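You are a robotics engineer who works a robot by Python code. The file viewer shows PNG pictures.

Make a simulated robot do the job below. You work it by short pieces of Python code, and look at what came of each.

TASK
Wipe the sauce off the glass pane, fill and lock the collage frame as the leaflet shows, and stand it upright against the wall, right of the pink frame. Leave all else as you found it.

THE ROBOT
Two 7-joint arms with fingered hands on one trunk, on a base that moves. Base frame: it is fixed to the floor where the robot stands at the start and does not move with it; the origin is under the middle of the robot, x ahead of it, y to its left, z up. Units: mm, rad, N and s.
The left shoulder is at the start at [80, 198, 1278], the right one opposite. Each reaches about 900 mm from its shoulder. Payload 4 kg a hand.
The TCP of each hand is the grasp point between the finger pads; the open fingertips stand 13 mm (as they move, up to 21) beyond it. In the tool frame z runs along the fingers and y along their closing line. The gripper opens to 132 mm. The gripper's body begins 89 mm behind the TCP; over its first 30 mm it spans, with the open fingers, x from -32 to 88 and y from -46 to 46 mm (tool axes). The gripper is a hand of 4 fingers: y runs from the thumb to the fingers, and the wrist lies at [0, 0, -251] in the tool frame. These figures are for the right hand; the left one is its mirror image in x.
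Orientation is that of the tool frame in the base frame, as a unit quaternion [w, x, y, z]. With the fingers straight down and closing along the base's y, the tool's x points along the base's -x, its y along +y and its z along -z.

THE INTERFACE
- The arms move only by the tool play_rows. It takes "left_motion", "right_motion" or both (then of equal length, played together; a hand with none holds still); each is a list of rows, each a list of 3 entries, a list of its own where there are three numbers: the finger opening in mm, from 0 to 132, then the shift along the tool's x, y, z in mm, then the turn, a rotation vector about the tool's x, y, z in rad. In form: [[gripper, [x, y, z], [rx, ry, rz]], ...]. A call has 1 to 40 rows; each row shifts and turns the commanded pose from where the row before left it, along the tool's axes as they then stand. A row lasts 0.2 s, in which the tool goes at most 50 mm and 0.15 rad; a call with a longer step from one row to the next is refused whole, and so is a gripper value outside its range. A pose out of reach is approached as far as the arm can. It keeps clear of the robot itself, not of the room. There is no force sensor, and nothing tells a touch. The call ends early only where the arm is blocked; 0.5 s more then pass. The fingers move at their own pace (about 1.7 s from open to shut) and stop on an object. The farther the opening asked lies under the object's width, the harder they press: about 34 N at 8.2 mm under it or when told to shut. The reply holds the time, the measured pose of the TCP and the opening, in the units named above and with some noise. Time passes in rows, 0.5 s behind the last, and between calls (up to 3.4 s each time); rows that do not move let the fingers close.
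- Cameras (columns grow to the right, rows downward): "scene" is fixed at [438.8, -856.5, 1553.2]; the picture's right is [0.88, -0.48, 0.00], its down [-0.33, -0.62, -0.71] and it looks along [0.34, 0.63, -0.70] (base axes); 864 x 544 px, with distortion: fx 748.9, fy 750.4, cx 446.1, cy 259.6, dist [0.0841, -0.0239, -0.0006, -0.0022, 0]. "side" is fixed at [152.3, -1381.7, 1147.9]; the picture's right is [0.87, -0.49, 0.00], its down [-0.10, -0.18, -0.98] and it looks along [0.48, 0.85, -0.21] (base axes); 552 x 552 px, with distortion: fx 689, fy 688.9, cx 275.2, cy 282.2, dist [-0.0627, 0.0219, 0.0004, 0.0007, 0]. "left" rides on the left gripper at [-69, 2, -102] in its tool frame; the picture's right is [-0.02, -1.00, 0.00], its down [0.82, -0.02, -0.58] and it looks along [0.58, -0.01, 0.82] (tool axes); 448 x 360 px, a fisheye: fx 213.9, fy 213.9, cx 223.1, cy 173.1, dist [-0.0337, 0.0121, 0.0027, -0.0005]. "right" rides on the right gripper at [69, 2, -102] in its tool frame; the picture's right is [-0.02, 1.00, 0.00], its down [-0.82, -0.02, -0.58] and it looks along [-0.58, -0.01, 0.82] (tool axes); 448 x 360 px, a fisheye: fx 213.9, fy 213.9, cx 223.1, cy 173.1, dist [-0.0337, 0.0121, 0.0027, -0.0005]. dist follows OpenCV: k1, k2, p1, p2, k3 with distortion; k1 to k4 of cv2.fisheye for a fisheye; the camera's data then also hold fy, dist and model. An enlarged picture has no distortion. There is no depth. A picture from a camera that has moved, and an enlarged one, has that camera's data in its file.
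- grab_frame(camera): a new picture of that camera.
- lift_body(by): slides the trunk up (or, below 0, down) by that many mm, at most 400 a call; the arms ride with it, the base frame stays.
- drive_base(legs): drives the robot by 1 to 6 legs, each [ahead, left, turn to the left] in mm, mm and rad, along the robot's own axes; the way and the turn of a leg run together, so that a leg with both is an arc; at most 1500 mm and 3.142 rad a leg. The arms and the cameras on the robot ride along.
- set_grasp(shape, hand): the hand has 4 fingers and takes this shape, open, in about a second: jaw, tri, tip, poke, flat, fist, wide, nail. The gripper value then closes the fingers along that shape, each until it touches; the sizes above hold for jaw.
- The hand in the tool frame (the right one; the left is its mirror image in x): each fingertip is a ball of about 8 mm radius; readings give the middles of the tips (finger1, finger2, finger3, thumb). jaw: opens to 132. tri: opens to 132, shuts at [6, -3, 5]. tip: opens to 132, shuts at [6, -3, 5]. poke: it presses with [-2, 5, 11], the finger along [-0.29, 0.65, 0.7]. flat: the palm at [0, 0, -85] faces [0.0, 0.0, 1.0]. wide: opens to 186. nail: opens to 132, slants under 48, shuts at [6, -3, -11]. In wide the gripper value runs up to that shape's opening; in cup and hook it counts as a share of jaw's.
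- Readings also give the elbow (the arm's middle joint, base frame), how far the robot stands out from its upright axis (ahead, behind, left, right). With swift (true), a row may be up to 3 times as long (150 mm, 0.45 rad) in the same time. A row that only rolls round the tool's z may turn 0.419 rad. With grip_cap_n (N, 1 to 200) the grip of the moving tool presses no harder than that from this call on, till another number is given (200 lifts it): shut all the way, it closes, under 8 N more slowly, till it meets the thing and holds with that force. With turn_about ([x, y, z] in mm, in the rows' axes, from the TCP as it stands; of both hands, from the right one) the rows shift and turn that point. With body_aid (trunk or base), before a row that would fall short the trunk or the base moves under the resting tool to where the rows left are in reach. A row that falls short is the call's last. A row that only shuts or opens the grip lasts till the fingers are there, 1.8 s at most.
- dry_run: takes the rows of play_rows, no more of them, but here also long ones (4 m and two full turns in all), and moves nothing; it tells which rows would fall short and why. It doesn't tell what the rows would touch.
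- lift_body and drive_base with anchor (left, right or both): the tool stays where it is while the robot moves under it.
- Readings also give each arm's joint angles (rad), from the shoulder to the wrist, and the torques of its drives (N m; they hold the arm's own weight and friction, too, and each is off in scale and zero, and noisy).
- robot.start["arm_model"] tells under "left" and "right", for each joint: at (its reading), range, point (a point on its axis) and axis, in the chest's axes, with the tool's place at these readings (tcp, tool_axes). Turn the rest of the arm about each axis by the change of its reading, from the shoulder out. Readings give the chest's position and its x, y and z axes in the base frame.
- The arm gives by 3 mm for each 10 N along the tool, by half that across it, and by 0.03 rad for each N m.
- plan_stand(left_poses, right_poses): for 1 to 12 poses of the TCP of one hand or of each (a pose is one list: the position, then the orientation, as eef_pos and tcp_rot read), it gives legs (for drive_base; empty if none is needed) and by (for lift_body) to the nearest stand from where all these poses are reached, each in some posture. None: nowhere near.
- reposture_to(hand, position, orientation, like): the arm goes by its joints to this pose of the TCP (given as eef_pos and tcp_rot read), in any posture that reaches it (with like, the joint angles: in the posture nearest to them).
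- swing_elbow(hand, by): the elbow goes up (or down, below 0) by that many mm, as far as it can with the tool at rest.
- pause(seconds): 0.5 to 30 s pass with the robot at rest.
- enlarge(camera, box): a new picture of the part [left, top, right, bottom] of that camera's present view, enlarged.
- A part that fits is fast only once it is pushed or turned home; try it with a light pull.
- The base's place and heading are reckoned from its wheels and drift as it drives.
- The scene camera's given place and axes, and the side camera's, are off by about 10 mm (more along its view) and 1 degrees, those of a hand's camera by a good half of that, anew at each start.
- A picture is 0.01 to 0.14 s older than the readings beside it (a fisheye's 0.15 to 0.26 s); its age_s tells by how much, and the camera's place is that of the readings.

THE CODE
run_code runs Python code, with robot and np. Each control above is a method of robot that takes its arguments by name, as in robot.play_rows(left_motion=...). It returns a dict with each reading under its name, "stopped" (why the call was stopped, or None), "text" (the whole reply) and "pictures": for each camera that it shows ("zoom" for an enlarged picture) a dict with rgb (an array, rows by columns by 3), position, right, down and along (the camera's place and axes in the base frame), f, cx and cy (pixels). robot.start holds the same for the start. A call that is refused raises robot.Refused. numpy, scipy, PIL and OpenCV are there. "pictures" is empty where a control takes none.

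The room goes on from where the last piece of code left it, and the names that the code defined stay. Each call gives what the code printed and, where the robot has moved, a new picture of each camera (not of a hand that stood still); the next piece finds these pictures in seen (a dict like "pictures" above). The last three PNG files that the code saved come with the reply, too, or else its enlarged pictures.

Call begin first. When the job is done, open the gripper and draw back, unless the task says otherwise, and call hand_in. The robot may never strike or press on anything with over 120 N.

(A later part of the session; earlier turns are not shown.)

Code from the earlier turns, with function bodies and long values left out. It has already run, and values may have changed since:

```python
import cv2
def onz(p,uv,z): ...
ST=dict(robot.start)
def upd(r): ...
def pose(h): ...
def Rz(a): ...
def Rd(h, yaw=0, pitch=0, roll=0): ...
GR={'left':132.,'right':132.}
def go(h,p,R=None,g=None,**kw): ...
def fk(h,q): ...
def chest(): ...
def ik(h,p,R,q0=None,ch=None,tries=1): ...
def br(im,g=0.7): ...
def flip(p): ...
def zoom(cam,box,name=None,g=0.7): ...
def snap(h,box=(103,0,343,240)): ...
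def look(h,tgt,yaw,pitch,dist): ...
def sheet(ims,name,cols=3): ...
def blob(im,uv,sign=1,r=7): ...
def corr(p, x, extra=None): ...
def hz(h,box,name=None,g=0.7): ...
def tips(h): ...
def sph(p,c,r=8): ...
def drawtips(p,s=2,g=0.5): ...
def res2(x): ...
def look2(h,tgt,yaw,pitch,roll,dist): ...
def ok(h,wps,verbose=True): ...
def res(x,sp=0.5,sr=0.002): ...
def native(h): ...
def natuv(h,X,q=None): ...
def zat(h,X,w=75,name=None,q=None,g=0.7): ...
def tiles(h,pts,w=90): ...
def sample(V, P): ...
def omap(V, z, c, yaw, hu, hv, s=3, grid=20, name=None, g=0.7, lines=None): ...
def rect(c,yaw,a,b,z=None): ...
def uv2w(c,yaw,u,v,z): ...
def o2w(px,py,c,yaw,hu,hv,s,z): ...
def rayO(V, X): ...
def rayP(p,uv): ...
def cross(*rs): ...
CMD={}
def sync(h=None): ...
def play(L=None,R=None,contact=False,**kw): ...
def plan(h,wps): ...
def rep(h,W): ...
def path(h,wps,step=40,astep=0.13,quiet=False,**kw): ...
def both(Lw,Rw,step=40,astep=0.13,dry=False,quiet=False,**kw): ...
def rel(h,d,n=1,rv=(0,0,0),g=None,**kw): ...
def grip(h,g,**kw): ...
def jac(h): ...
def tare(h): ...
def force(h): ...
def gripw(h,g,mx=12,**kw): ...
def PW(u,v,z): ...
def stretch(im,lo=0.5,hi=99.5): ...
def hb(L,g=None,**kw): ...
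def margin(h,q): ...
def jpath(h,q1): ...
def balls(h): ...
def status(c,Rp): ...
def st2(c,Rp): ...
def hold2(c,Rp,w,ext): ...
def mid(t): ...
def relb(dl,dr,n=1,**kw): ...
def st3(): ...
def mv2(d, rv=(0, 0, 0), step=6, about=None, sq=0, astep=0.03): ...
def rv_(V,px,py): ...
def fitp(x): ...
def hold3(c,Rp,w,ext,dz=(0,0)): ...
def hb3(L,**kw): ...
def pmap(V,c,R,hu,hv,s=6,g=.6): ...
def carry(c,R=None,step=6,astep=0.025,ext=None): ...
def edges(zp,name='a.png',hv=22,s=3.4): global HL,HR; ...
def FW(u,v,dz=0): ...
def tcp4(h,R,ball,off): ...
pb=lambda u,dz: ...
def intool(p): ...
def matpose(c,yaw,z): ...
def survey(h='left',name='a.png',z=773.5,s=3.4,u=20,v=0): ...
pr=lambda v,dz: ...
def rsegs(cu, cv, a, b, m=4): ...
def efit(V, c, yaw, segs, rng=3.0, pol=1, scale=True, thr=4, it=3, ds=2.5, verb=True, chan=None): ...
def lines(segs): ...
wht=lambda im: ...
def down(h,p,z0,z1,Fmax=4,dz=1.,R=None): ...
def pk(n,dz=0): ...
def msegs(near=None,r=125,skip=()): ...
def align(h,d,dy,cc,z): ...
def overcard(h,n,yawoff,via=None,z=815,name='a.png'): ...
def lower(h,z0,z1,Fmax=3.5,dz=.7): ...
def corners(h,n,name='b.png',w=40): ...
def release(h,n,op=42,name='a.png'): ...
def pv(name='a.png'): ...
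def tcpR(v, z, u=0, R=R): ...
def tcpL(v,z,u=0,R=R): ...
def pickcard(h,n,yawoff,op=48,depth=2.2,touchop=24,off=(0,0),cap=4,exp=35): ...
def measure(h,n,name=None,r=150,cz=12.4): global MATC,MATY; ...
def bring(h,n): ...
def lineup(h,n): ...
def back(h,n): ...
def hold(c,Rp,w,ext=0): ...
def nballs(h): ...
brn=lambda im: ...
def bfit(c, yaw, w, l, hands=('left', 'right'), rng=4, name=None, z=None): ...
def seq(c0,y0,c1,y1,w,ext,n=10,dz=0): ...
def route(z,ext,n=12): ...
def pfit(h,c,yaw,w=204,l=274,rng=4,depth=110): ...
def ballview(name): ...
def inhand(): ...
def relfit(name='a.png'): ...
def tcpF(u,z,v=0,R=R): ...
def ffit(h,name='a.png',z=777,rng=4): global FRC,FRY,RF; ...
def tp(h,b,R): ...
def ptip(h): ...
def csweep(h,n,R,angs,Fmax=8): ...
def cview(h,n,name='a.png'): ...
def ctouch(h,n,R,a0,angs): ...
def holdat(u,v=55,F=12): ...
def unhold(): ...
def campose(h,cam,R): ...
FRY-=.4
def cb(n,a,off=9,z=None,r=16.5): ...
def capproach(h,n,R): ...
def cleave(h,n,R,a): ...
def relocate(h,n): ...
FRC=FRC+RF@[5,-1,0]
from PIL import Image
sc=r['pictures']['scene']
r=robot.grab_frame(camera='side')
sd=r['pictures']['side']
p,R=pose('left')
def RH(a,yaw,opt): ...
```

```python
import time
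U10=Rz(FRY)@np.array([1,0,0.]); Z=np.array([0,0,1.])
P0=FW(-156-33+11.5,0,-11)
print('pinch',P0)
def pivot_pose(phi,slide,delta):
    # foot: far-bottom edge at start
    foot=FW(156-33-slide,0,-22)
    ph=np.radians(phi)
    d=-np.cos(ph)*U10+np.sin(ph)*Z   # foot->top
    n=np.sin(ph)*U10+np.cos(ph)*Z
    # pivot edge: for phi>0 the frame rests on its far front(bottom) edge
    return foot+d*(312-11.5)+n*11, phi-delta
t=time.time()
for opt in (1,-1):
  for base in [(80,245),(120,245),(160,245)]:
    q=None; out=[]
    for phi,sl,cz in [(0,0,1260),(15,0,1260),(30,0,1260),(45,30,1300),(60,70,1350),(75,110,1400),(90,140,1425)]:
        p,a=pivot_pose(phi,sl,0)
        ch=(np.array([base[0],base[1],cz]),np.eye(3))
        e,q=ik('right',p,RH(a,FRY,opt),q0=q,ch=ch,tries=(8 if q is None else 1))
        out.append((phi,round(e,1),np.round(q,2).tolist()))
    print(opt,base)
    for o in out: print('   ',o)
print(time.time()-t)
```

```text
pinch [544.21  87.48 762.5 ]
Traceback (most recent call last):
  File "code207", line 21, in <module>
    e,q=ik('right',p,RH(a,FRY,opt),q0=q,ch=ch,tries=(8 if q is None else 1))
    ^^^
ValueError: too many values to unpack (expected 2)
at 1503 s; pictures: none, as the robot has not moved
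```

```python
def iks(h,p,R,ch,tries=14):
    S=ik(h,p,R,ch=ch,tries=tries)
    return S
p,a=pivot_pose(0,0,0)
for opt in (1,-1):
    S=iks('right',p,RH(a,FRY,opt),(np.array([120,245,1260.]),np.eye(3)))
    print(opt)
    for s in S: print('  ',round(s[0],1),np.round(s[1],2))
```

```text
1
   0.9 [ 0.07 -0.45 -0.19  1.66  2.86 -0.69 -2.58]
   0.0 [ 0.05 -0.9   0.78  0.99 -0.57  0.84  0.05]
   19.9 [-0.26 -0.45 -0.21  1.71 -2.66 -0.61  3.  ]
   19.9 [-0.26 -0.45 -0.21  1.71 -2.66 -0.61  3.  ]
   307.9 [ 1.87  2.16  1.66  2.44  1.5  -1.05 -2.91]
   19.9 [-0.26 -0.45 -0.21  1.71 -2.66 -0.61  3.  ]
   0.0 [ 0.05 -0.74  0.42  1.29 -0.59  0.75  0.13]
   19.9 [-0.26 -0.45 -0.21  1.71 -2.66 -0.61  3.  ]
   0.0 [ 0.05 -1.02  1.49  0.1  -0.6   1.2  -0.18]
   91.3 [-1.87 -0.81 -0.07  1.63  0.97  1.98 -1.41]
   0.9 [ 0.07 -0.44 -0.21  1.67  2.86 -0.69 -2.58]
   19.9 [-0.26 -0.45 -0.21  1.71 -2.66 -0.61  3.  ]
   0.0 [ 0.05 -0.69  0.32  1.36 -0.59  0.73  0.14]
   19.9 [-0.26 -0.45 -0.21  1.71 -2.66 -0.61  3.  ]
-1
   9.1 [-0.09 -1.01  1.51  0.03 -2.86 -1.22  0.37]
   309.8 [-0.16  2.16  1.66  2.57 -2.86 -0.95  0.23]
   77.1 [ 0.06  0.51 -0.45  0.03 -2.59 -2.23  0.82]
   0.8 [ 0.07 -0.43 -0.22  1.68  2.86 -0.69  0.56]
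   0.8 [ 0.07 -0.44 -0.2   1.67  2.86 -0.69  0.56]
   309.1 [ 1.87  1.97  1.66  2.57 -2.18  1.03  2.73]
   0.0 [ 0.05 -0.4  -0.29  1.71 -0.6   0.69 -2.96]
   9.1 [-0.09 -1.01  1.51  0.03 -2.86 -1.22  0.37]
   10.3 [-0.11 -0.31 -0.45  1.77 -0.22  0.66  3.  ]
   138.5 [ 1.87 -1.02  0.67  1.14  2.86  2.86  2.5 ]
   310.1 [-1.87  2.05  1.66  2.57 -1.15 -1.07  0.3 ]
   0.8 [ 0.07 -0.45 -0.18  1.65  2.86 -0.69  0.56]
   309.8 [-0.15  2.16  1.66  2.57 -0.24  0.95  2.87]
   0.0 [ 0.05 -0.71  0.35  1.34 -0.59  0.73 -3.  ]
at 1503 s; pictures: none, as the robot has not moved
```

```python
from scipy.optimize import least_squares
LIM=np.array([[-1.87,1.87],[-1.15,2.16],[-0.45,1.66],[0.03,2.57],[-2.86,2.86],[-2.86,2.86],[-3,3]])
seq=[(0,0,1260),(10,0,1260),(20,0,1260),(30,0,1280),(40,20,1300),(50,45,1330),(60,70,1360),(70,95,1390),(80,120,1420),(90,140,1425)]
def track(h,opt,base,q,delta=0,seq=seq,show=True):
    out=[]
    for phi,sl,cz in seq:
        p,a=pivot_pose(phi,sl,delta)
        ch=(np.array([base[0],base[1],cz]),np.eye(3))
        e,q=ik(h,p,RH(a,FRY,opt),q0=q,ch=ch)
        out.append((phi,round(e,1),np.round(q,2).tolist(),np.round(p)))
    if show:
        for o in out: print('   ',*o)
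    return q
for opt,q in [(1,[0.05,-0.74,0.42,1.29,-0.59,0.75,0.13]),(-1,[0.05,-0.74,0.42,1.29,2.55,-0.75,0.13]),(1,[0.05,-0.74,0.42,1.29,2.55,-0.75,-3.0]),(-1,[0.05,-0.74,0.42,1.29,-0.59,0.75,-3.0])]:
    print(opt); track('right',opt,(120,245),np.array(q))
```

```text
1
    0 0.0 [0.05, -0.74, 0.42, 1.29, -0.59, 0.75, 0.13] [544.  87. 762.]
    10 0.0 [0.03, -1.11, 0.85, 1.41, -0.83, 0.36, 0.58] [551.  89. 815.]
    20 0.0 [-0.01, -1.01, 0.64, 1.89, 0.58, -0.4, -0.42] [566.  91. 865.]
    30 0.0 [-0.05, -1.01, 0.87, 1.88, 0.39, -0.82, 0.02] [589.  96. 911.]
    40 0.0 [-0.08, -0.99, 1.09, 1.81, 0.43, -1.24, 0.23] [601.  98. 953.]
    50 0.0 [-0.09, -0.89, 1.28, 1.63, 0.52, -1.57, 0.38] [614. 100. 989.]
    60 0.0 [-0.11, -0.72, 1.41, 1.36, 0.62, -1.85, 0.52] [ 633.  104. 1017.]
    70 0.0 [-0.12, -0.46, 1.43, 1.04, 0.71, -2.05, 0.63] [ 655.  108. 1038.]
    80 0.0 [-0.13, -0.15, 1.34, 0.74, 0.77, -2.18, 0.72] [ 681.  113. 1049.]
    90 0.0 [-0.14, 0.25, 1.12, 0.44, 0.83, -2.28, 0.79] [ 713.  118. 1052.]
-1
    0 0.8 [0.07, -0.44, -0.2, 1.66, 2.86, -0.69, 0.56] [544.  87. 762.]
    10 0.0 [0.03, -0.84, 0.35, 1.76, 2.16, -0.28, 1.07] [551.  89. 815.]
    20 13.5 [-0.17, -1.15, 0.87, 1.74, 2.86, 0.27, 0.14] [566.  91. 865.]
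    30 9.0 [-0.13, -0.36, -0.21, 2.51, 2.86, 1.06, -0.32] [589.  96. 911.]
    40 0.0 [-0.07, -0.22, -0.1, 2.52, 2.76, 1.58, -0.56] [601.  98. 953.]
    50 0.0 [-0.09, -0.06, -0.0, 2.41, 2.52, 2.03, -0.74] [614. 100. 989.]
    60 0.0 [-0.11, 0.08, 0.1, 2.22, 2.27, 2.4, -0.96] [ 633.  104. 1017.]
    70 0.0 [-0.12, 0.2, 0.2, 1.95, 2.04, 2.67, -1.17] [ 655.  108. 1038.]
    80 0.0 [-0.13, 0.34, 0.24, 1.64, 1.91, 2.8, -1.29] [ 681.  113. 1049.]
    90 0.0 [-0.14, 0.54, 0.27, 1.25, 1.84, 2.86, -1.34] [ 713.  118. 1052.]
1
    0 0.9 [0.07, -0.44, -0.2, 1.66, 2.86, -0.69, -2.58] [544.  87. 762.]
    10 0.0 [0.03, -0.84, 0.35, 1.76, 2.17, -0.28, -2.08] [551.  89. 815.]
    20 13.4 [-0.17, -1.15, 0.87, 1.74, 2.86, 0.26, -3.0] [566.  91. 865.]
    30 24.2 [-0.25, -1.15, 1.05, 1.74, 2.67, 0.67, -3.0] [589.  96. 911.]
    40 41.3 [-0.33, -1.15, 1.23, 1.67, 2.51, 0.99, -3.0] [601.  98. 953.]
    50 58.6 [-0.37, -1.15, 1.51, 1.41, 2.42, 1.19, -3.0] [614. 100. 989.]
    60 75.6 [-0.37, -1.15, 1.66, 1.24, 2.42, 1.25, -3.0] [ 633.  104. 1017.]
    70 97.5 [-0.37, -0.91, 1.66, 1.0, 2.38, 1.39, -3.0] [ 655.  108. 1038.]
    80 111.0 [-0.36, -0.14, 1.66, 0.03, 2.33, 1.56, -3.0] [ 681.  113. 1049.]
    90 121.3 [-0.33, -0.12, 1.66, 0.03, 2.39, 1.56, -3.0] [ 713.  118. 1052.]
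-1
    0 0.0 [0.05, -0.71, 0.35, 1.34, -0.59, 0.73, -3.0] [544.  87. 762.]
    10 0.0 [0.03, -1.08, 0.8, 1.45, -0.86, 0.35, -2.52] [551.  89. 815.]
    20 0.0 [-0.01, -1.15, 0.88, 1.73, -2.63, 0.33, -0.72] [566.  91. 865.]
    30 14.5 [0.06, -1.15, 1.07, 1.72, -2.86, 0.73, -0.69] [589.  96. 911.]
    40 38.7 [0.15, -1.15, 1.25, 1.63, -2.86, 1.02, -0.84] [601.  98. 953.]
    50 62.1 [0.19, -1.15, 1.51, 1.36, -2.86, 1.18, -0.91] [614. 100. 989.]
    60 84.3 [0.18, -1.15, 1.66, 1.17, -2.86, 1.2, -0.91] [ 633.  104. 1017.]
    70 110.6 [0.18, -0.95, 1.66, 0.95, -2.86, 1.29, -0.92] [ 655.  108. 1038.]
    80 131.3 [0.17, -0.55, 1.66, 0.45, -2.86, 1.39, -0.93] [ 681.  113. 1049.]
    90 147.3 [0.14, -0.23, 1.66, 0.03, -2.86, 1.4, -0.89] [ 713.  118. 1052.]
at 1503 s; pictures: none, as the robot has not moved
```

```python
go('left',np.array([600,378,885.]),Rd('left',5,0),132)
print(ST['left_joint angles'])
old=(FRC.copy(),FRY)
go('right',FW(0,0,125),Rd('right',FRY,-10),132)
print(ffit('right'))
print(old,FRC,FRY)
```

```text
63],
        [114, 103,  64],
        ...,
        [ 68,  63,  40],
        [ 71,  65,  43],
        [ 70,  64,  42]],

       [[112, 101,  62],
        [114, 103,  64],
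        [114, 103,  64],
        ...,
        [ 68,  64,  41],
        [ 70,  64,  43],
        [ 69,  63,  42]],

       [[113, 101,  62],
        [113, 101,  62],
        [114, 103,  64],
        ...,
        [ 67,  63,  40],
        [ 65,  60,  39],
        [ 66,  61,  40]]], shape=(448, 448, 3), dtype=uint8), 'cam': 'right'}, 'tcp': (array([718. , 118. , 899.1]), array([[-0.97, -0.18, -0.17],
       [-0.18,  0.98, -0.03],
       [ 0.17, -0.  , -0.99]])), 'tips': array([[ 18.6,  74.2,   6.2],
       [-17.6,  72.6,   4.8],
       [-17.6, -73.6,   6.5],
       [ 19. , -74.5,   4.3]])}, {'position': array([ 679.47,  108.66, 1008.83]), 'right': array([ 0.15, -0.99,  0.  ]), 'down': array([-0.9 , -0.14, -0.41]), 'along': array([ 0.41,  0.06, -0.91]), 'f': 706.5, 'cx': 533.4, 'cy': -2.8000000000000114, 'age_s': 0.223, 'rgb': array([[[ 54,  53,  52],
        [ 64,  63,  63],
        [ 57,  57,  59],
        ...,
        [ 91,  77,  61],
        [ 89,  76,  59],
        [ 90,  77,  61]],

       [[ 54,  51,  49],
        [ 66,  63,  62],
        [ 58,  56,  57],
        ...,
        [ 91,  77,  61],
        [ 92,  78,  61],
        [ 92,  78,  61]],

       [[ 54,  50,  47],
        [ 63,  58,  56],
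        [ 57,  53,  52],
        ...,
        [ 91,  78,  61],
        [ 90,  77,  59],
        [ 92,  79,  61]],

       ...,

       [[ 93, 106, 124],
        [ 95, 109, 126],
        [ 94, 108, 126],
        ...,
        [ 91,  78,  63],
        [ 90,  76,  62],
        [ 89,  76,  61]],

       [[ 92, 106, 124],
        [ 94, 109, 126],
        [ 95, 109, 127],
        ...,
        [ 91,  77,  62],
        [ 89,  76,  60],
        [ 89,  75,  59]],

       [[ 94, 108, 125],
        [ 95, 110, 127],
        [ 94, 108, 125],
        ...,
        [ 91,  77,  62],
        [ 91,  77,  61],
        [ 90,  77,  61]]], shape=(448, 448, 3), dtype=uint8), 'cam': 'right', 'raw': {'position': array([ 667.3,  110.5, 1012. ]), 'right': array([ 0.15, -0.99,  0.01]), 'down': array([-0.89, -0.14, -0.43]), 'along': array([ 0.42,  0.06, -0.9 ]), 'f': 706.5, 'cx': 533.4, 'cy': -2.8000000000000114, 'age_s': 0.223, 'rgb': array([[[ 54,  53,  52],
        [ 64,  63,  63],
        [ 57,  57,  59],
        ...,
        [ 91,  77,  61],
        [ 89,  76,  59],
        [ 90,  77,  61]],

       [[ 54,  51,  49],
        [ 66,  63,  62],
        [ 58,  56,  57],
        ...,
        [ 91,  77,  61],
        [ 92,  78,  61],
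        [ 92,  78,  61]],

       [[ 54,  50,  47],
        [ 63,  58,  56],
        [ 57,  53,  52],
        ...,
        [ 91,  78,  61],
        [ 90,  77,  59],
        [ 92,  79,  61]],

       ...,

       [[ 93, 106, 124],
        [ 95, 109, 126],
        [ 94, 108, 126],
        ...,
        [ 91,  78,  63],
        [ 90,  76,  62],
        [ 89,  76,  61]],

       [[ 92, 106, 124],
        [ 94, 109, 126],
        [ 95, 109, 127],
        ...,
        [ 91,  77,  62],
        [ 89,  76,  60],
        [ 89,  75,  59]],

       [[ 94, 108, 125],
        [ 95, 110, 127],
        [ 94, 108, 125],
        ...,
        [ 91,  77,  62],
        [ 91,  77,  61],
        [ 90,  77,  61]]], shape=(448, 448, 3), dtype=uint8), 'cam': 'right'}, 'tcp': (array([718. , 118. , 899.1]), array([[-0.97, -0.18, -0.17],
       [-0.18,  0.98, -0.03],
       [ 0.17, -0.  , -0.99]])), 'tips': array([[ 18.6,  74.2,   6.2],
       [-17.6,  72.6,   4.8],
       [-17.6, -73.6,   6.5],
       [ 19. , -74.5,   4.3]])}, {'position': array([ 679.47,  108.66, 1008.83]), 'right': array([ 0.15, -0.99,  0.  ]), 'down': array([-0.9 , -0.14, -0.41]), 'along': array([ 0.41,  0.06, -0.91]), 'f': 754.1, 'cx': 539.7, 'cy': 336.6, 'age_s': 0.223, 'rgb': array([[[ 27,  30,  33],
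        [ 27,  30,  34],
        [ 29,  31,  35],
        ...,
        [114, 123, 138],
        [118, 127, 143],
        [124, 135, 150]],

       [[ 29,  31,  35],
        [ 26,  28,  32],
        [ 28,  30,  33],
        ...,
        [115, 124, 140],
        [117, 126, 142],
        [122, 131, 147]],

       [[ 29,  30,  33],
        [ 28,  29,  33],
        [ 28,  30,  33],
        ...,
        [114, 123, 139],
        [114, 123, 138],
        [114, 123, 139]],

       ...,

       [[ 51,  46,  33],
        [ 21,  18,   9],
        [ 19,  17,  11],
        ...,
        [ 93,  78,  64],
        [ 94,  79,  65],
        [ 94,  80,  65]],

       [[ 44,  39,  29],
        [ 19,  16,   9],
        [ 19,  18,  12],
        ...,
        [ 93,  78,  63],
        [ 93,  79,  64],
        [ 92,  78,  63]],

       [[ 36,  32,  24],
        [ 17,  15,   9],
        [ 22,  20,  16],
        ...,
        [ 93,  79,  64],
        [ 95,  80,  66],
        [ 94,  79,  65]]], shape=(448, 448, 3), dtype=uint8), 'cam': 'right', 'raw': {'position': array([ 667.3,  110.5, 1012. ]), 'right': array([ 0.15, -0.99,  0.01]), 'down': array([-0.89, -0.14, -0.43]), 'along': array([ 0.42,  0.06, -0.9 ]), 'f': 754.1, 'cx': 539.7, 'cy': 336.6, 'age_s': 0.223, 'rgb': array([[[ 27,  30,  33],
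        [ 27,  30,  34],
        [ 29,  31,  35],
        ...,
        [114, 123, 138],
        [118, 127, 143],
        [124, 135, 150]],

       [[ 29,  31,  35],
        [ 26,  28,  32],
        [ 28,  30,  33],
        ...,
        [115, 124, 140],
        [117, 126, 142],
        [122, 131, 147]],

       [[ 29,  30,  33],
        [ 28,  29,  33],
        [ 28,  30,  33],
        ...,
        [114, 123, 139],
        [114, 123, 138],
        [114, 123, 139]],

       ...,

       [[ 51,  46,  33],
        [ 21,  18,   9],
        [ 19,  17,  11],
        ...,
        [ 93,  78,  64],
        [ 94,  79,  65],
        [ 94,  80,  65]],

       [[ 44,  39,  29],
        [ 19,  16,   9],
        [ 19,  18,  12],
        ...,
        [ 93,  78,  63],
        [ 93,  79,  64],
        [ 92,  78,  63]],

       [[ 36,  32,  24],
        [ 17,  15,   9],
        [ 22,  20,  16],
        ...,
        [ 93,  79,  64],
        [ 95,  80,  66],
        [ 94,  79,  65]]], shape=(448, 448, 3), dtype=uint8), 'cam': 'right'}, 'tcp': (array([718. , 118. , 899.1]), array([[-0.97, -0.18, -0.17],
       [-0.18,  0.98, -0.03],
       [ 0.17, -0.  , -0.99]])), 'tips': array([[ 18.6,  74.2,   6.2],
       [-17.6,  72.6,   4.8],
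       [-17.6, -73.6,   6.5],
       [ 19. , -74.5,   4.3]])}], 'nat': {'position': array([ 679.47,  108.66, 1008.83]), 'right': array([ 0.15, -0.99,  0.  ]), 'down': array([-0.9 , -0.14, -0.41]), 'along': array([ 0.41,  0.06, -0.91]), 'f': 213.9, 'cx': 223.9, 'cy': 185.9, 'fy': 213.9, 'dist': array([-0.03,  0.01,  0.  , -0.  ]), 'model': 'fisheye', 'age_s': 0.223, 'rgb': array([[[0, 1, 1],
        [0, 0, 0],
        [0, 0, 0],
        ...,
        [0, 0, 0],
        [0, 0, 0],
        [0, 0, 0]],

       [[0, 0, 0],
        [1, 1, 1],
        [0, 0, 0],
        ...,
        [0, 0, 1],
        [1, 0, 1],
        [2, 1, 1]],

       [[2, 1, 1],
        [0, 0, 0],
        [0, 0, 0],
        ...,
        [0, 0, 1],
        [0, 0, 1],
        [1, 0, 1]],

       ...,

       [[1, 1, 1],
        [0, 0, 0],
        [0, 0, 0],
        ...,
        [0, 0, 0],
        [0, 0, 0],
        [1, 1, 2]],

       [[0, 1, 0],
        [1, 0, 0],
        [0, 0, 0],
        ...,
        [0, 0, 0],
        [0, 1, 1],
        [1, 1, 2]],

       [[0, 0, 0],
        [0, 0, 0],
        [0, 0, 0],
        ...,
        [0, 0, 0],
        [0, 0, 0],
        [2, 2, 3]]], shape=(360, 448, 3), dtype=uint8), 'tcp': (array([718. , 118. , 899.1]), array([[-0.97, -0.18, -0.17],
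       [-0.18,  0.98, -0.03],
       [ 0.17, -0.  , -0.99]])), 'tips': array([[ 18.6,  74.2,   6.2],
       [-17.6,  72.6,   4.8],
       [-17.6, -73.6,   6.5],
       [ 19. , -74.5,   4.3]])}, 'position': array([ 679.47,  108.66, 1008.83])}
(array([718.81, 119.44, 773.5 ]), np.float64(10.373435703785352)) [717.81 118.33 773.5 ] 10.266141023994214
at 1506 s; pictures: scene, right, left, side, a.png
```

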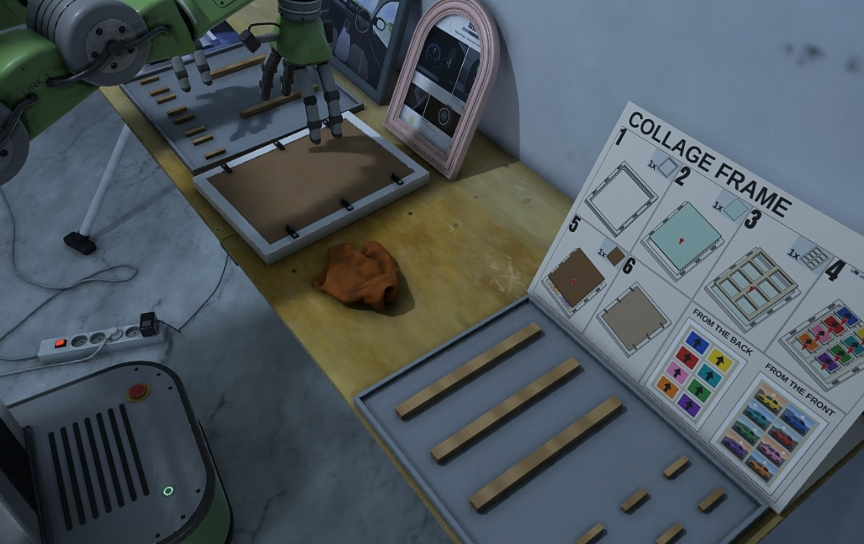

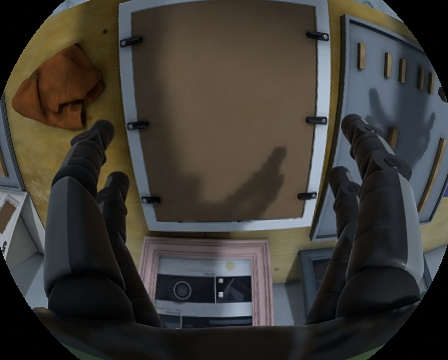

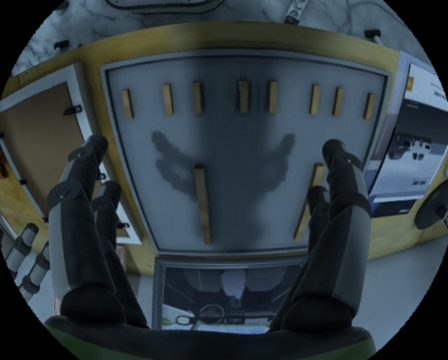

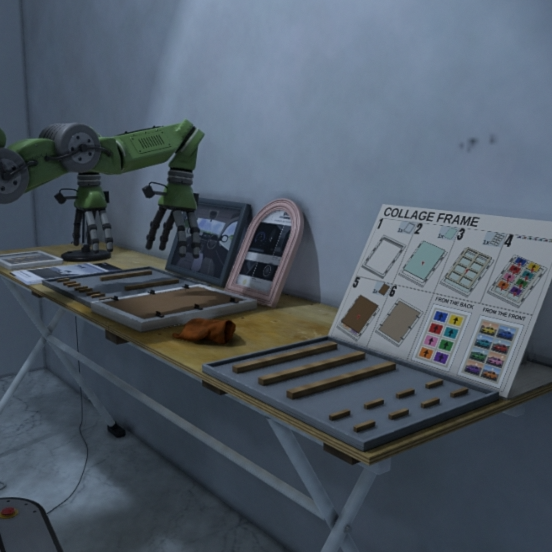

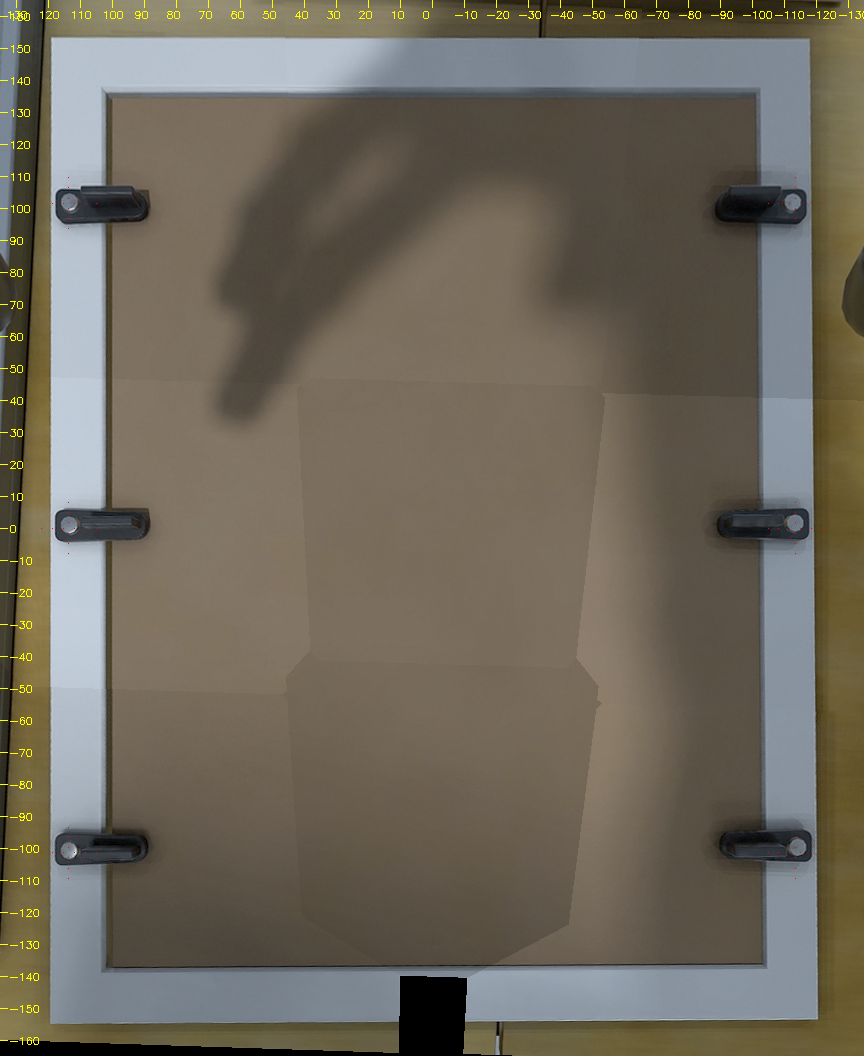

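```python
Rv=Rd('right',FRY,0)
pd=FW(-48,0,0)
go('right',np.array([pd[0],pd[1],815.]),Rv,120,grip_cap_n=200)
gripw('right',120)
res=down('right',pd[:2],792,779,Fmax=8,dz=1.0,R=Rv)
print(res)
print(CMD['right'][0], pose('right')[0], force('right'), ST['right_fingertips'])
```

```text
right at [668.  109.1 816.9] err [-2.58 -0.67  1.9 ] rot [ 0.24 -0.09  0.06] open 115.7
right grip [119.7, 119.7] t 1507.5
right down [(791.0, -1.0), (790.0, 0.4), (789.0, 0.2), (788.0, -0.4), (787.0, -0.4), (786.0, 0.6), (785.0, 0.9), (784.0, 3.3), (783.0, 6.1), (782.0, 8.8)] contact at 784.8
784.7541383408186
[670.58 109.77 782.  ] [671.5 109.1 785.5] [-0.07 -0.53  8.81] [[17.8, 67.8, 4.4], [-18.4, 67.8, 4.9], [-18.5, -69.4, 4.9], [18.3, -67.8, 4.3]]
at 1515 s; pictures: scene, right, side
```

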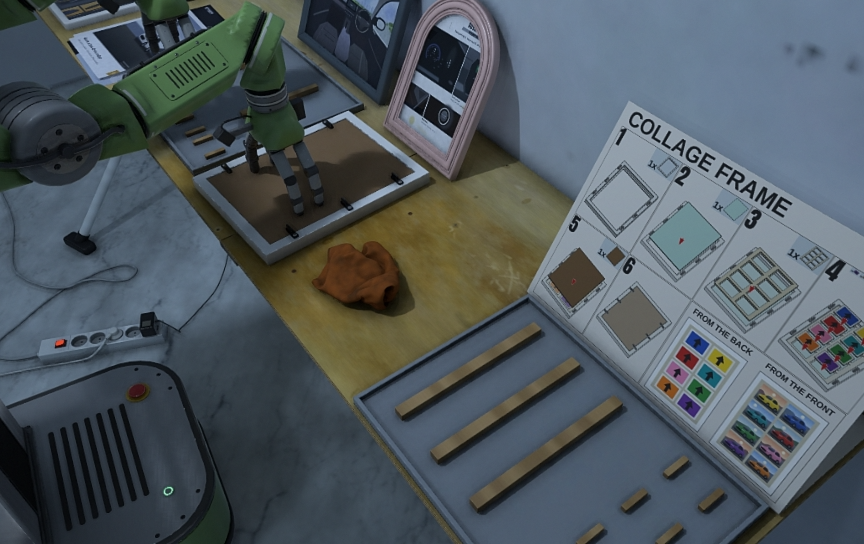

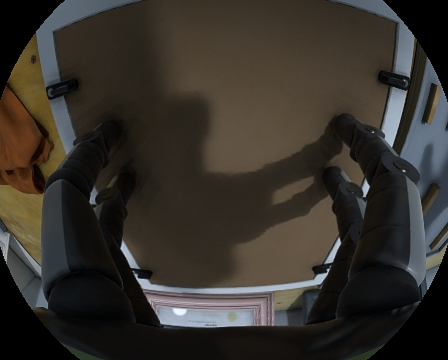

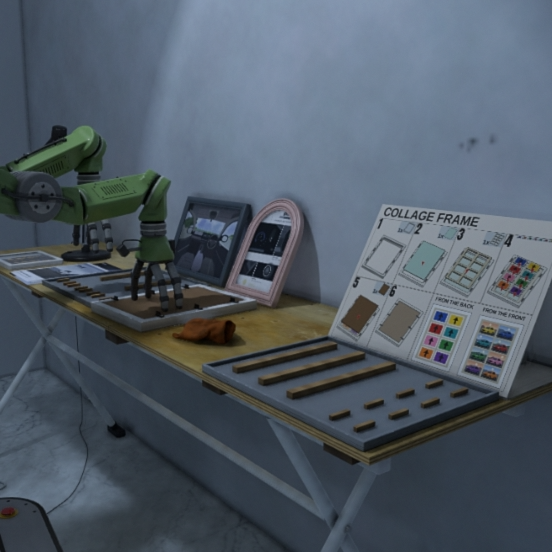

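```python
U10=Rz(FRY)@np.array([1,0,0.]); V10=Rz(FRY)@np.array([0,1,0.])
p0=CMD['right'][0].copy(); p0[2]=781.5
for s in (4,8,12,16):
    go('right',p0-s*U10-0.15*s*V10,Rv,120,step=2,quiet=True)
    print(s,np.round(pose('right')[0],1),np.round(force('right'),1))
```

```text
4 [668.  109.  785.6] [ 3.2  0.3 12. ]
8 [665.4 107.2 785.9] [ 4.1  0.6 11.2]
12 [660.7 105.5 785.3] [ 2.9  1.3 13.5]
16 [657.9 105.8 785.3] [ 4.1  0.7 13.6]
at 1519 s; pictures: scene, right, side
```

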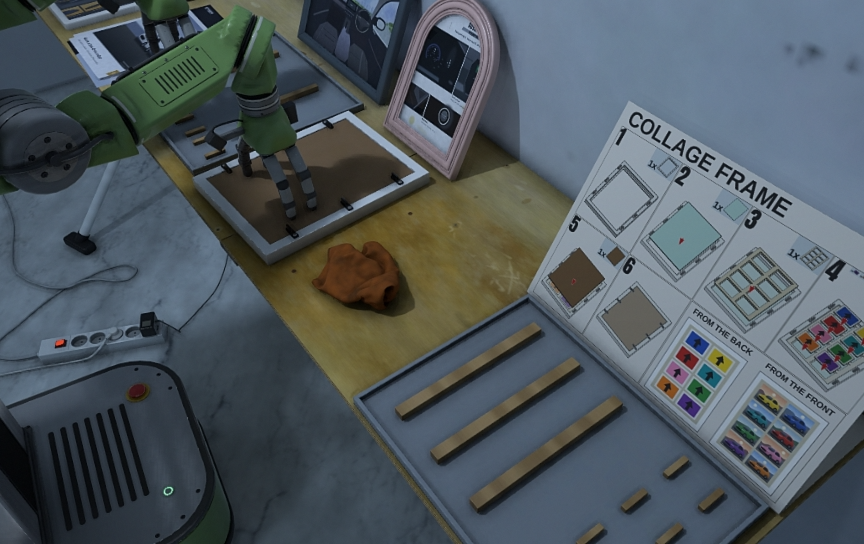

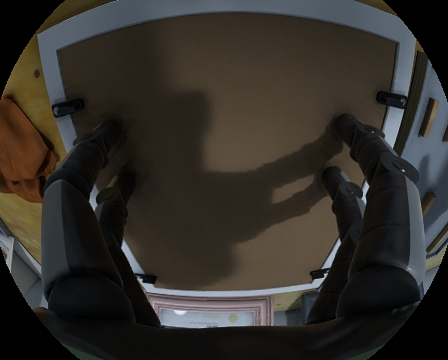

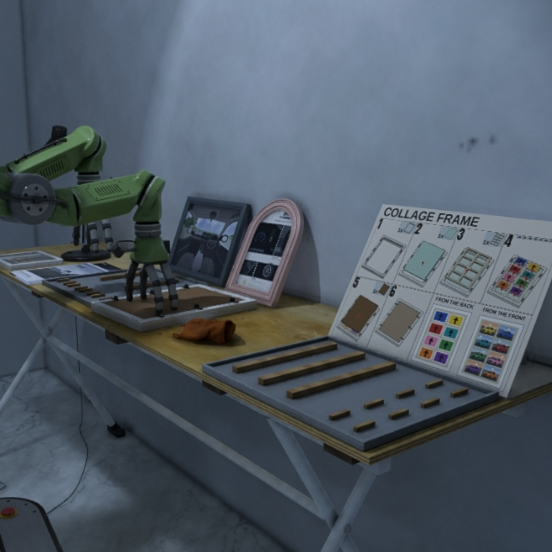

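```python
p=CMD['right'][0].copy(); p[2]=850
go('right',p,Rv,120)
upd(robot.set_grasp(shape='wide',hand='right')); GR['right']=186
print(ST['right_opening'],ST['right_fingertips'])
Rw=Rd('right',FRY-90,0)
pd=FW(-10,0,0)
print(ok('right',[(np.array([pd[0],pd[1],850.]),Rw,186)]))
go('right',np.array([pd[0],pd[1],850.]),Rw,186)
print(ST['right_joint angles'],ST['right_opening'],ST['right_fingertips'])
```

```text
right at [654.2 103.4 847.2] err [-1.38 -1.31 -2.8 ] rot [ 0.01 -0.11  0.06] open 118.9
184.3 [[18.1, 101.3, -11.3], [-17.8, 100.1, -10.8], [-18.8, -101.1, -12.2], [18.1, -100.2, -13.6]]
True
right at [707.4 115.3 847.8] err [-0.57 -1.25 -2.2 ] rot [-0.18  0.15 -0.13] open 183.7
[-0.361, 0.017, 1.527, 0.119, 0.684, -2.046, 0.869] 183.7 [[18.0, 101.1, -13.1], [-17.8, 100.1, -10.8], [-17.5, -102.4, -12.0], [18.1, -100.2, -13.6]]
at 1524 s; pictures: scene, right, side
```

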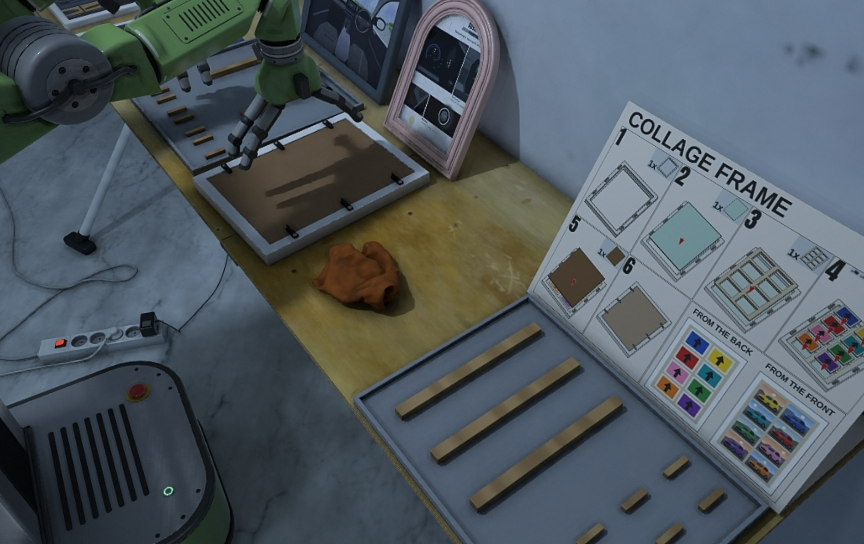

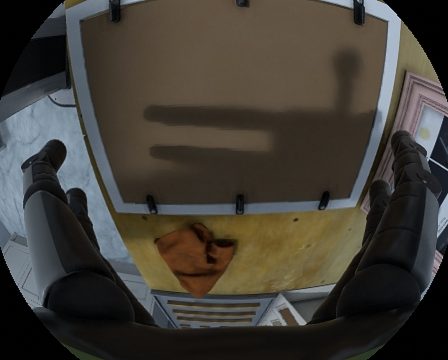

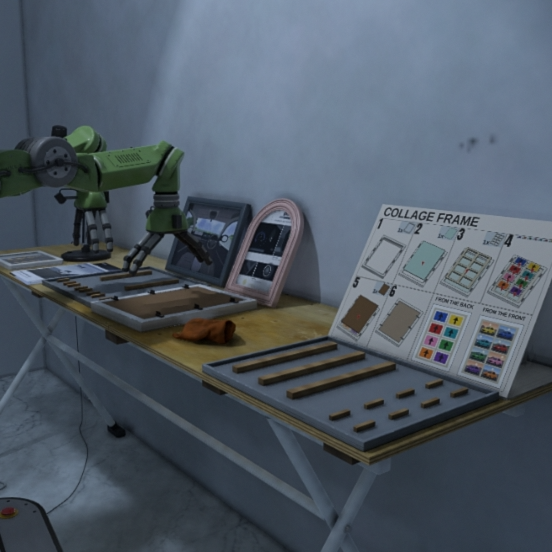

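```python
go('right',np.array([pd[0],pd[1],790.]),Rw,186)
res=down('right',pd[:2],776,760,Fmax=9,dz=1.0,R=Rw)
p0=CMD['right'][0].copy()
for s in (4,8,12,16):
    go('right',p0-s*U10-0.15*s*V10,Rw,186,step=2,quiet=True)
    print(s,np.round(pose('right')[0],1),np.round(force('right'),1))
```

```text
right at [706.4 116.9 787.4] err [-1.57  0.35 -2.6 ] rot [-0.1   0.23 -0.13] open 183.7
right down [(775.0, -0.2), (774.0, -0.0), (773.0, 0.4), (772.0, -0.3), (771.0, -0.2), (770.0, -0.3), (769.0, 0.7), (768.0, 2.1), (767.0, 3.6), (766.0, 5.7), (765.0, 7.2), (764.0, 8.7), (763.0, 12.2)] contact at 766.8
4 [705.2 114.7 765.6] [ 0.2  0.5 11.7]
8 [702.  114.5 765.7] [ 2.4  0.5 12.2]
12 [698.2 113.  767.4] [ 3.3  0.9 13.3]
16 [693.6 112.1 765.6] [ 1.8  0.6 13.7]
at 1537 s; pictures: scene, right, side
```

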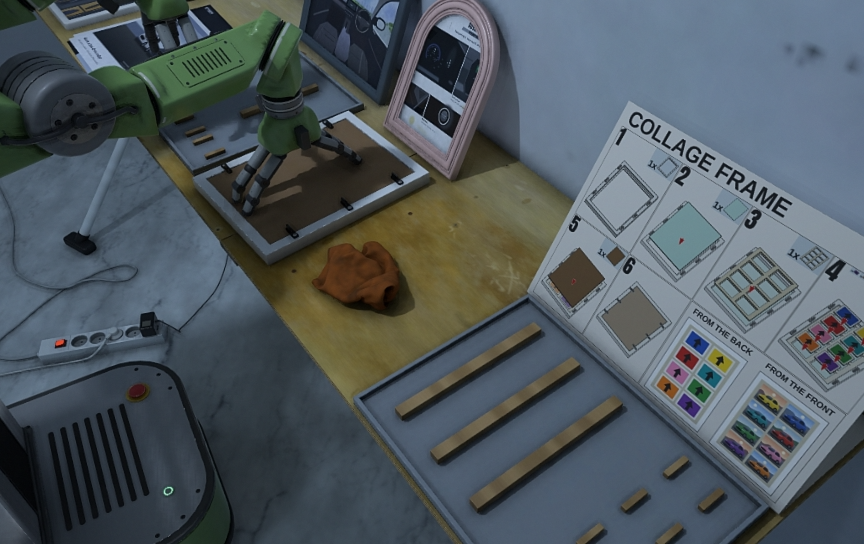

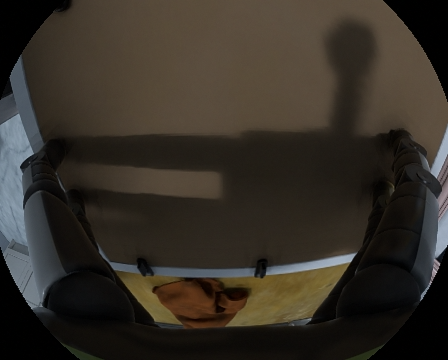

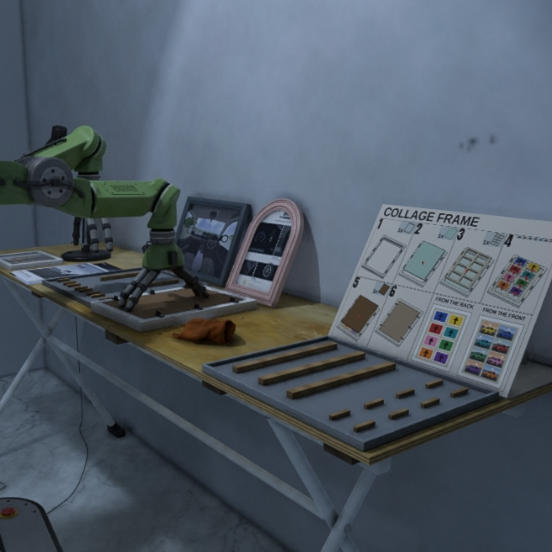

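```python
def sgrab():
    return robot.grab_frame(camera='scene')['pictures']['scene']
s0=sgrab()
def fshift(a,b,box=(380,150,440,215)):
    x0,y0,x1,y1=box
    A=cv2.cvtColor(a['rgb'],cv2.COLOR_RGB2GRAY).astype(np.float32); B=cv2.cvtColor(b['rgb'],cv2.COLOR_RGB2GRAY).astype(np.float32)
    T=A[172:188,386:406]   # far right clip
    S=B[150:215,350:430]
    m=cv2.matchTemplate(S,T,cv2.TM_CCOEFF_NORMED); _,v,_,l=cv2.minMaxLoc(m)
    return l[0]+350-386,l[1]+150-172,round(v,2)
for s in (20,23,26,29,32,35,38):
    go('right',p0-s*U10-0.15*16*V10,Rw,186,step=2,quiet=True)
    print(s,np.round(pose('right')[0],1),np.round(force('right'),1),fshift(s0,sgrab()),np.round(np.array(ST['right_fingertips'])[:,1:],0).tolist())
```

```text
20 [689.5 110.4 766.3] [ 4.5 -0.3 17.1] (0, 0, 1.0) [[102.0, -12.0], [103.0, -13.0], [-102.0, -12.0], [-100.0, -15.0]]
23 [688.  110.9 764. ] [ 5.1  0.5 14.9] (0, 0, 1.0) [[102.0, -13.0], [102.0, -12.0], [-104.0, -14.0], [-100.0, -15.0]]
26 [685.1 110.4 767.3] [ 4.2 -0.3 17.3] (0, 0, 1.0) [[103.0, -12.0], [102.0, -13.0], [-101.0, -12.0], [-101.0, -14.0]]
29 [681.7 109.5 765.4] [ 4.8  1.2 17.6] (0, 0, 0.99) [[102.0, -12.0], [102.0, -14.0], [-104.0, -13.0], [-101.0, -14.0]]
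32 [679.1 108.8 766.2] [ 3.9  0.7 20.1] (0, 0, 0.99) [[103.0, -14.0], [103.0, -13.0], [-102.0, -11.0], [-101.0, -14.0]]
35 [675.5 108.4 766. ] [ 6.2  0.2 18.6] (0, 0, 0.98) [[103.0, -14.0], [102.0, -13.0], [-103.0, -14.0], [-101.0, -14.0]]
38 [673.  106.9 766.4] [ 3.8  0.6 19.7] (0, 0, 0.97) [[101.0, -13.0], [104.0, -14.0], [-103.0, -14.0], [-102.0, -15.0]]
at 1544 s; pictures: scene, right, side
```

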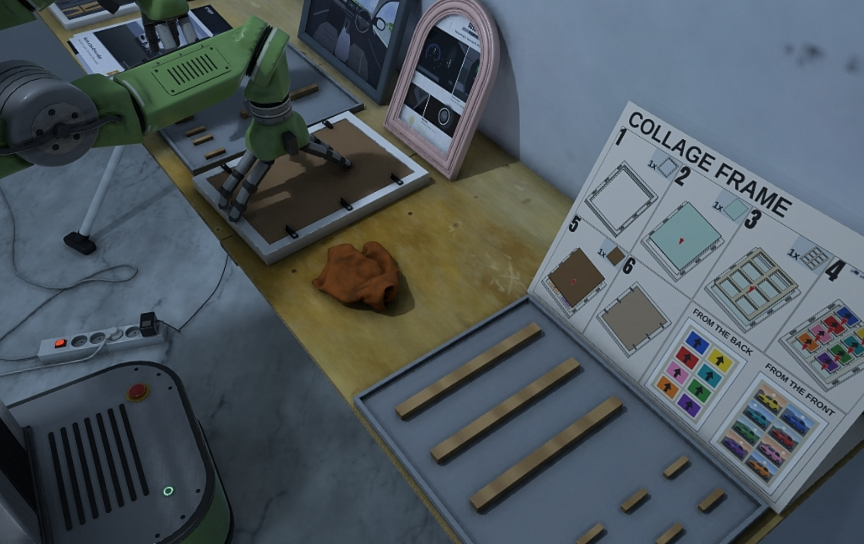

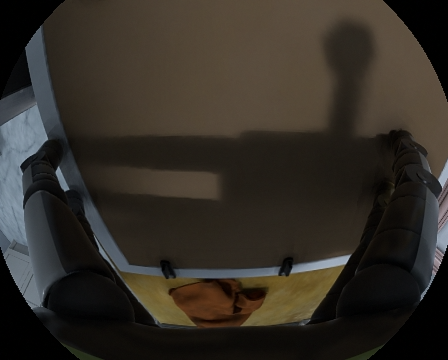

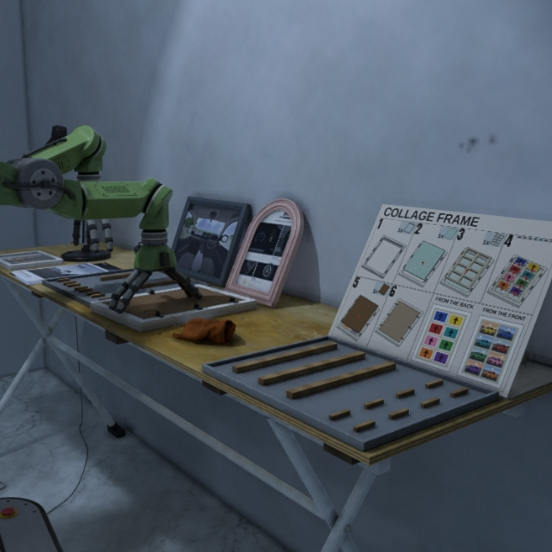

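```python
p=CMD['right'][0].copy(); p[2]=850
go('right',p,Rw,186)
upd(robot.set_grasp(shape='jaw',hand='right')); GR['right']=132
def Rt(beta,yaw=None):
    # fingers down, +y (finger side) toward wall; beta>0: fingers lean toward the wall (wrist toward robot)
    return RH(90-beta,FRY if yaw is None else yaw,1)
go('right',FW(90,0,75),Rt(0),132)
V=native('right')
print(V.keys())
im=zat('right',FW(165,0,-10),w=70,name='a.png')
im=zat('right',FW(165,-100,-10),w=50,name='b.png')
```

```text
right at [668.9 106.1 844.9] err [-2.34 -1.25 -5.1 ] rot [0.23 0.1  0.03] open 184.5
right at [802.3 132.9 843.2] err [-4.07 -1.47 -5.3 ] rot [ 0.15  0.18 -0.04] open 131.6
dict_keys(['position', 'right', 'down', 'along', 'f', 'cx', 'cy', 'fy', 'dist', 'model', 'age_s', 'rgb', 'tcp', 'tips'])
at 1547 s; pictures: scene, right, side, a.png, b.png
```

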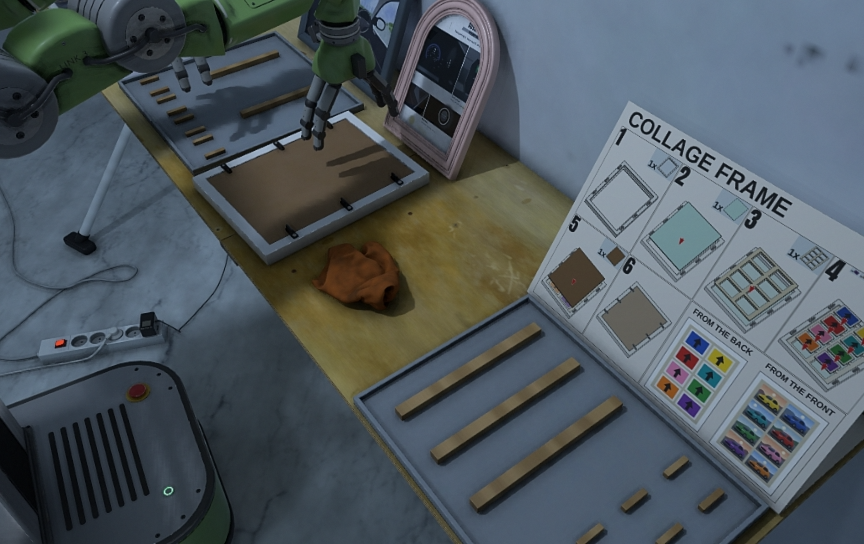

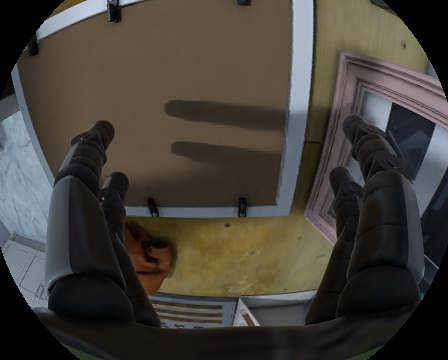

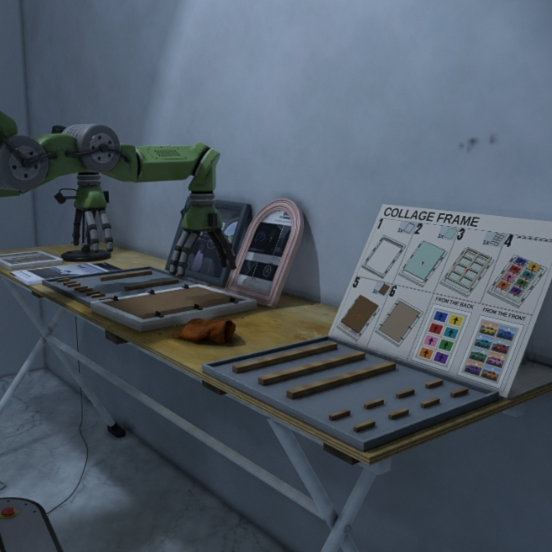

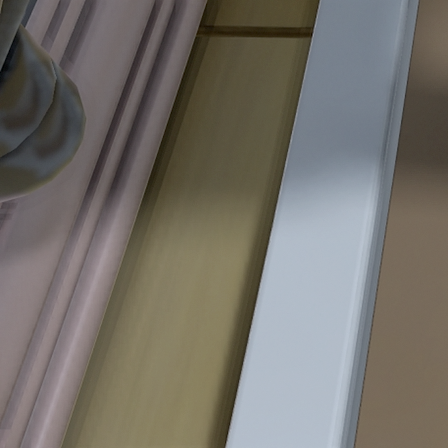

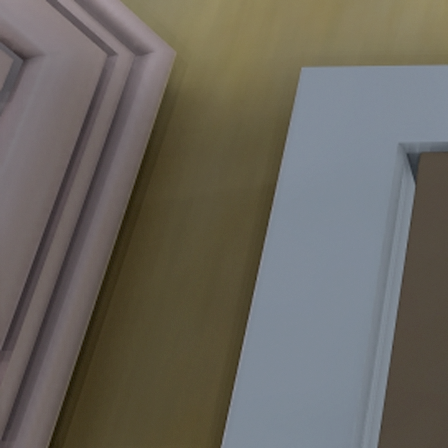

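```python
def toF(X): 
    d=np.array(X)-FRC; return np.round([d@U10,d@V10,X[2]],1)
nat=lambda uv:(447-uv[0],359-uv[1])
for name,uv,z in [('pink L corner',(341,52),758),('pink R corner',(305,213),758),('frame far R corner',(289,214),773.5),('frame far edge',(314,10),773.5),('frame far edge',(306,130),773.5),('pink mid',(325,140),758)]:
    print(name,toF(onz(V,nat(uv),z)), np.round(onz(V,nat(uv),z)))
```

```text
pink L corner [192.8  59.8 758. ] [897. 212. 758.]
pink R corner [ 185.6 -138.2  758. ] [925.  15. 758.]
frame far R corner [ 156.5 -121.8  773.5] [893.  26. 774.]
frame far edge [157.   92.4 773.5] [856. 237. 774.]
frame far edge [157.3 -16.1 773.5] [875. 131. 774.]
pink mid [187.8 -33.1 758. ] [909. 119. 758.]
at 1547 s; pictures: none, as the robot has not moved
```

```python
Rk=Rt(-8)
def tcp_from_ball(B,R,g,side=1):
    return np.array(B)-R@np.array([0,side*(g/2+8),5.])
Bk=FW(172,5,25)
go('right',tcp_from_ball(Bk,Rk,132),Rk,132,step=15)
rel('right',[0,0,0],3)
print(np.round([toF(t) for t in tips('right')],1))
tare('right')
Bk=FW(172,5,10)
go('right',tcp_from_ball(Bk,Rk,132),Rk,132,step=5)
rel('right',[0,0,0],3)
print(np.round([toF(t) for t in tips('right')],1),force('right'))
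V=native('right')
im=zat('right',FW(168,15,0),w=60,name='a.png')
zoom('scene',(370,110,470,200),'b.png');
```

```text
right at [812.7 139.7 810.1] err [-2.04 -1.27 -3.65] rot [ 0.04 -0.26  0.39] open 131.6
[[170.1  23.3 793.9]
 [170.1 -13.2 794.3]
 [ 24.  -14.  814.8]
 [ 24.   21.9 814.9]]
OFF right [-1.54 -1.07 11.15]
right at [813.2 139.9 809.9] err [-1.54 -1.07 11.15] rot [-0.05 -0.18  0.48] open 131.6
[[170.2  23.2 794.1]
 [170.1 -13.3 794.4]
 [ 23.9 -13.9 814.7]
 [ 24.1  22.  814.9]] [ 0.04  0.06 -0.05]
at 1551 s; pictures: scene, right, side, a.png, b.png
```

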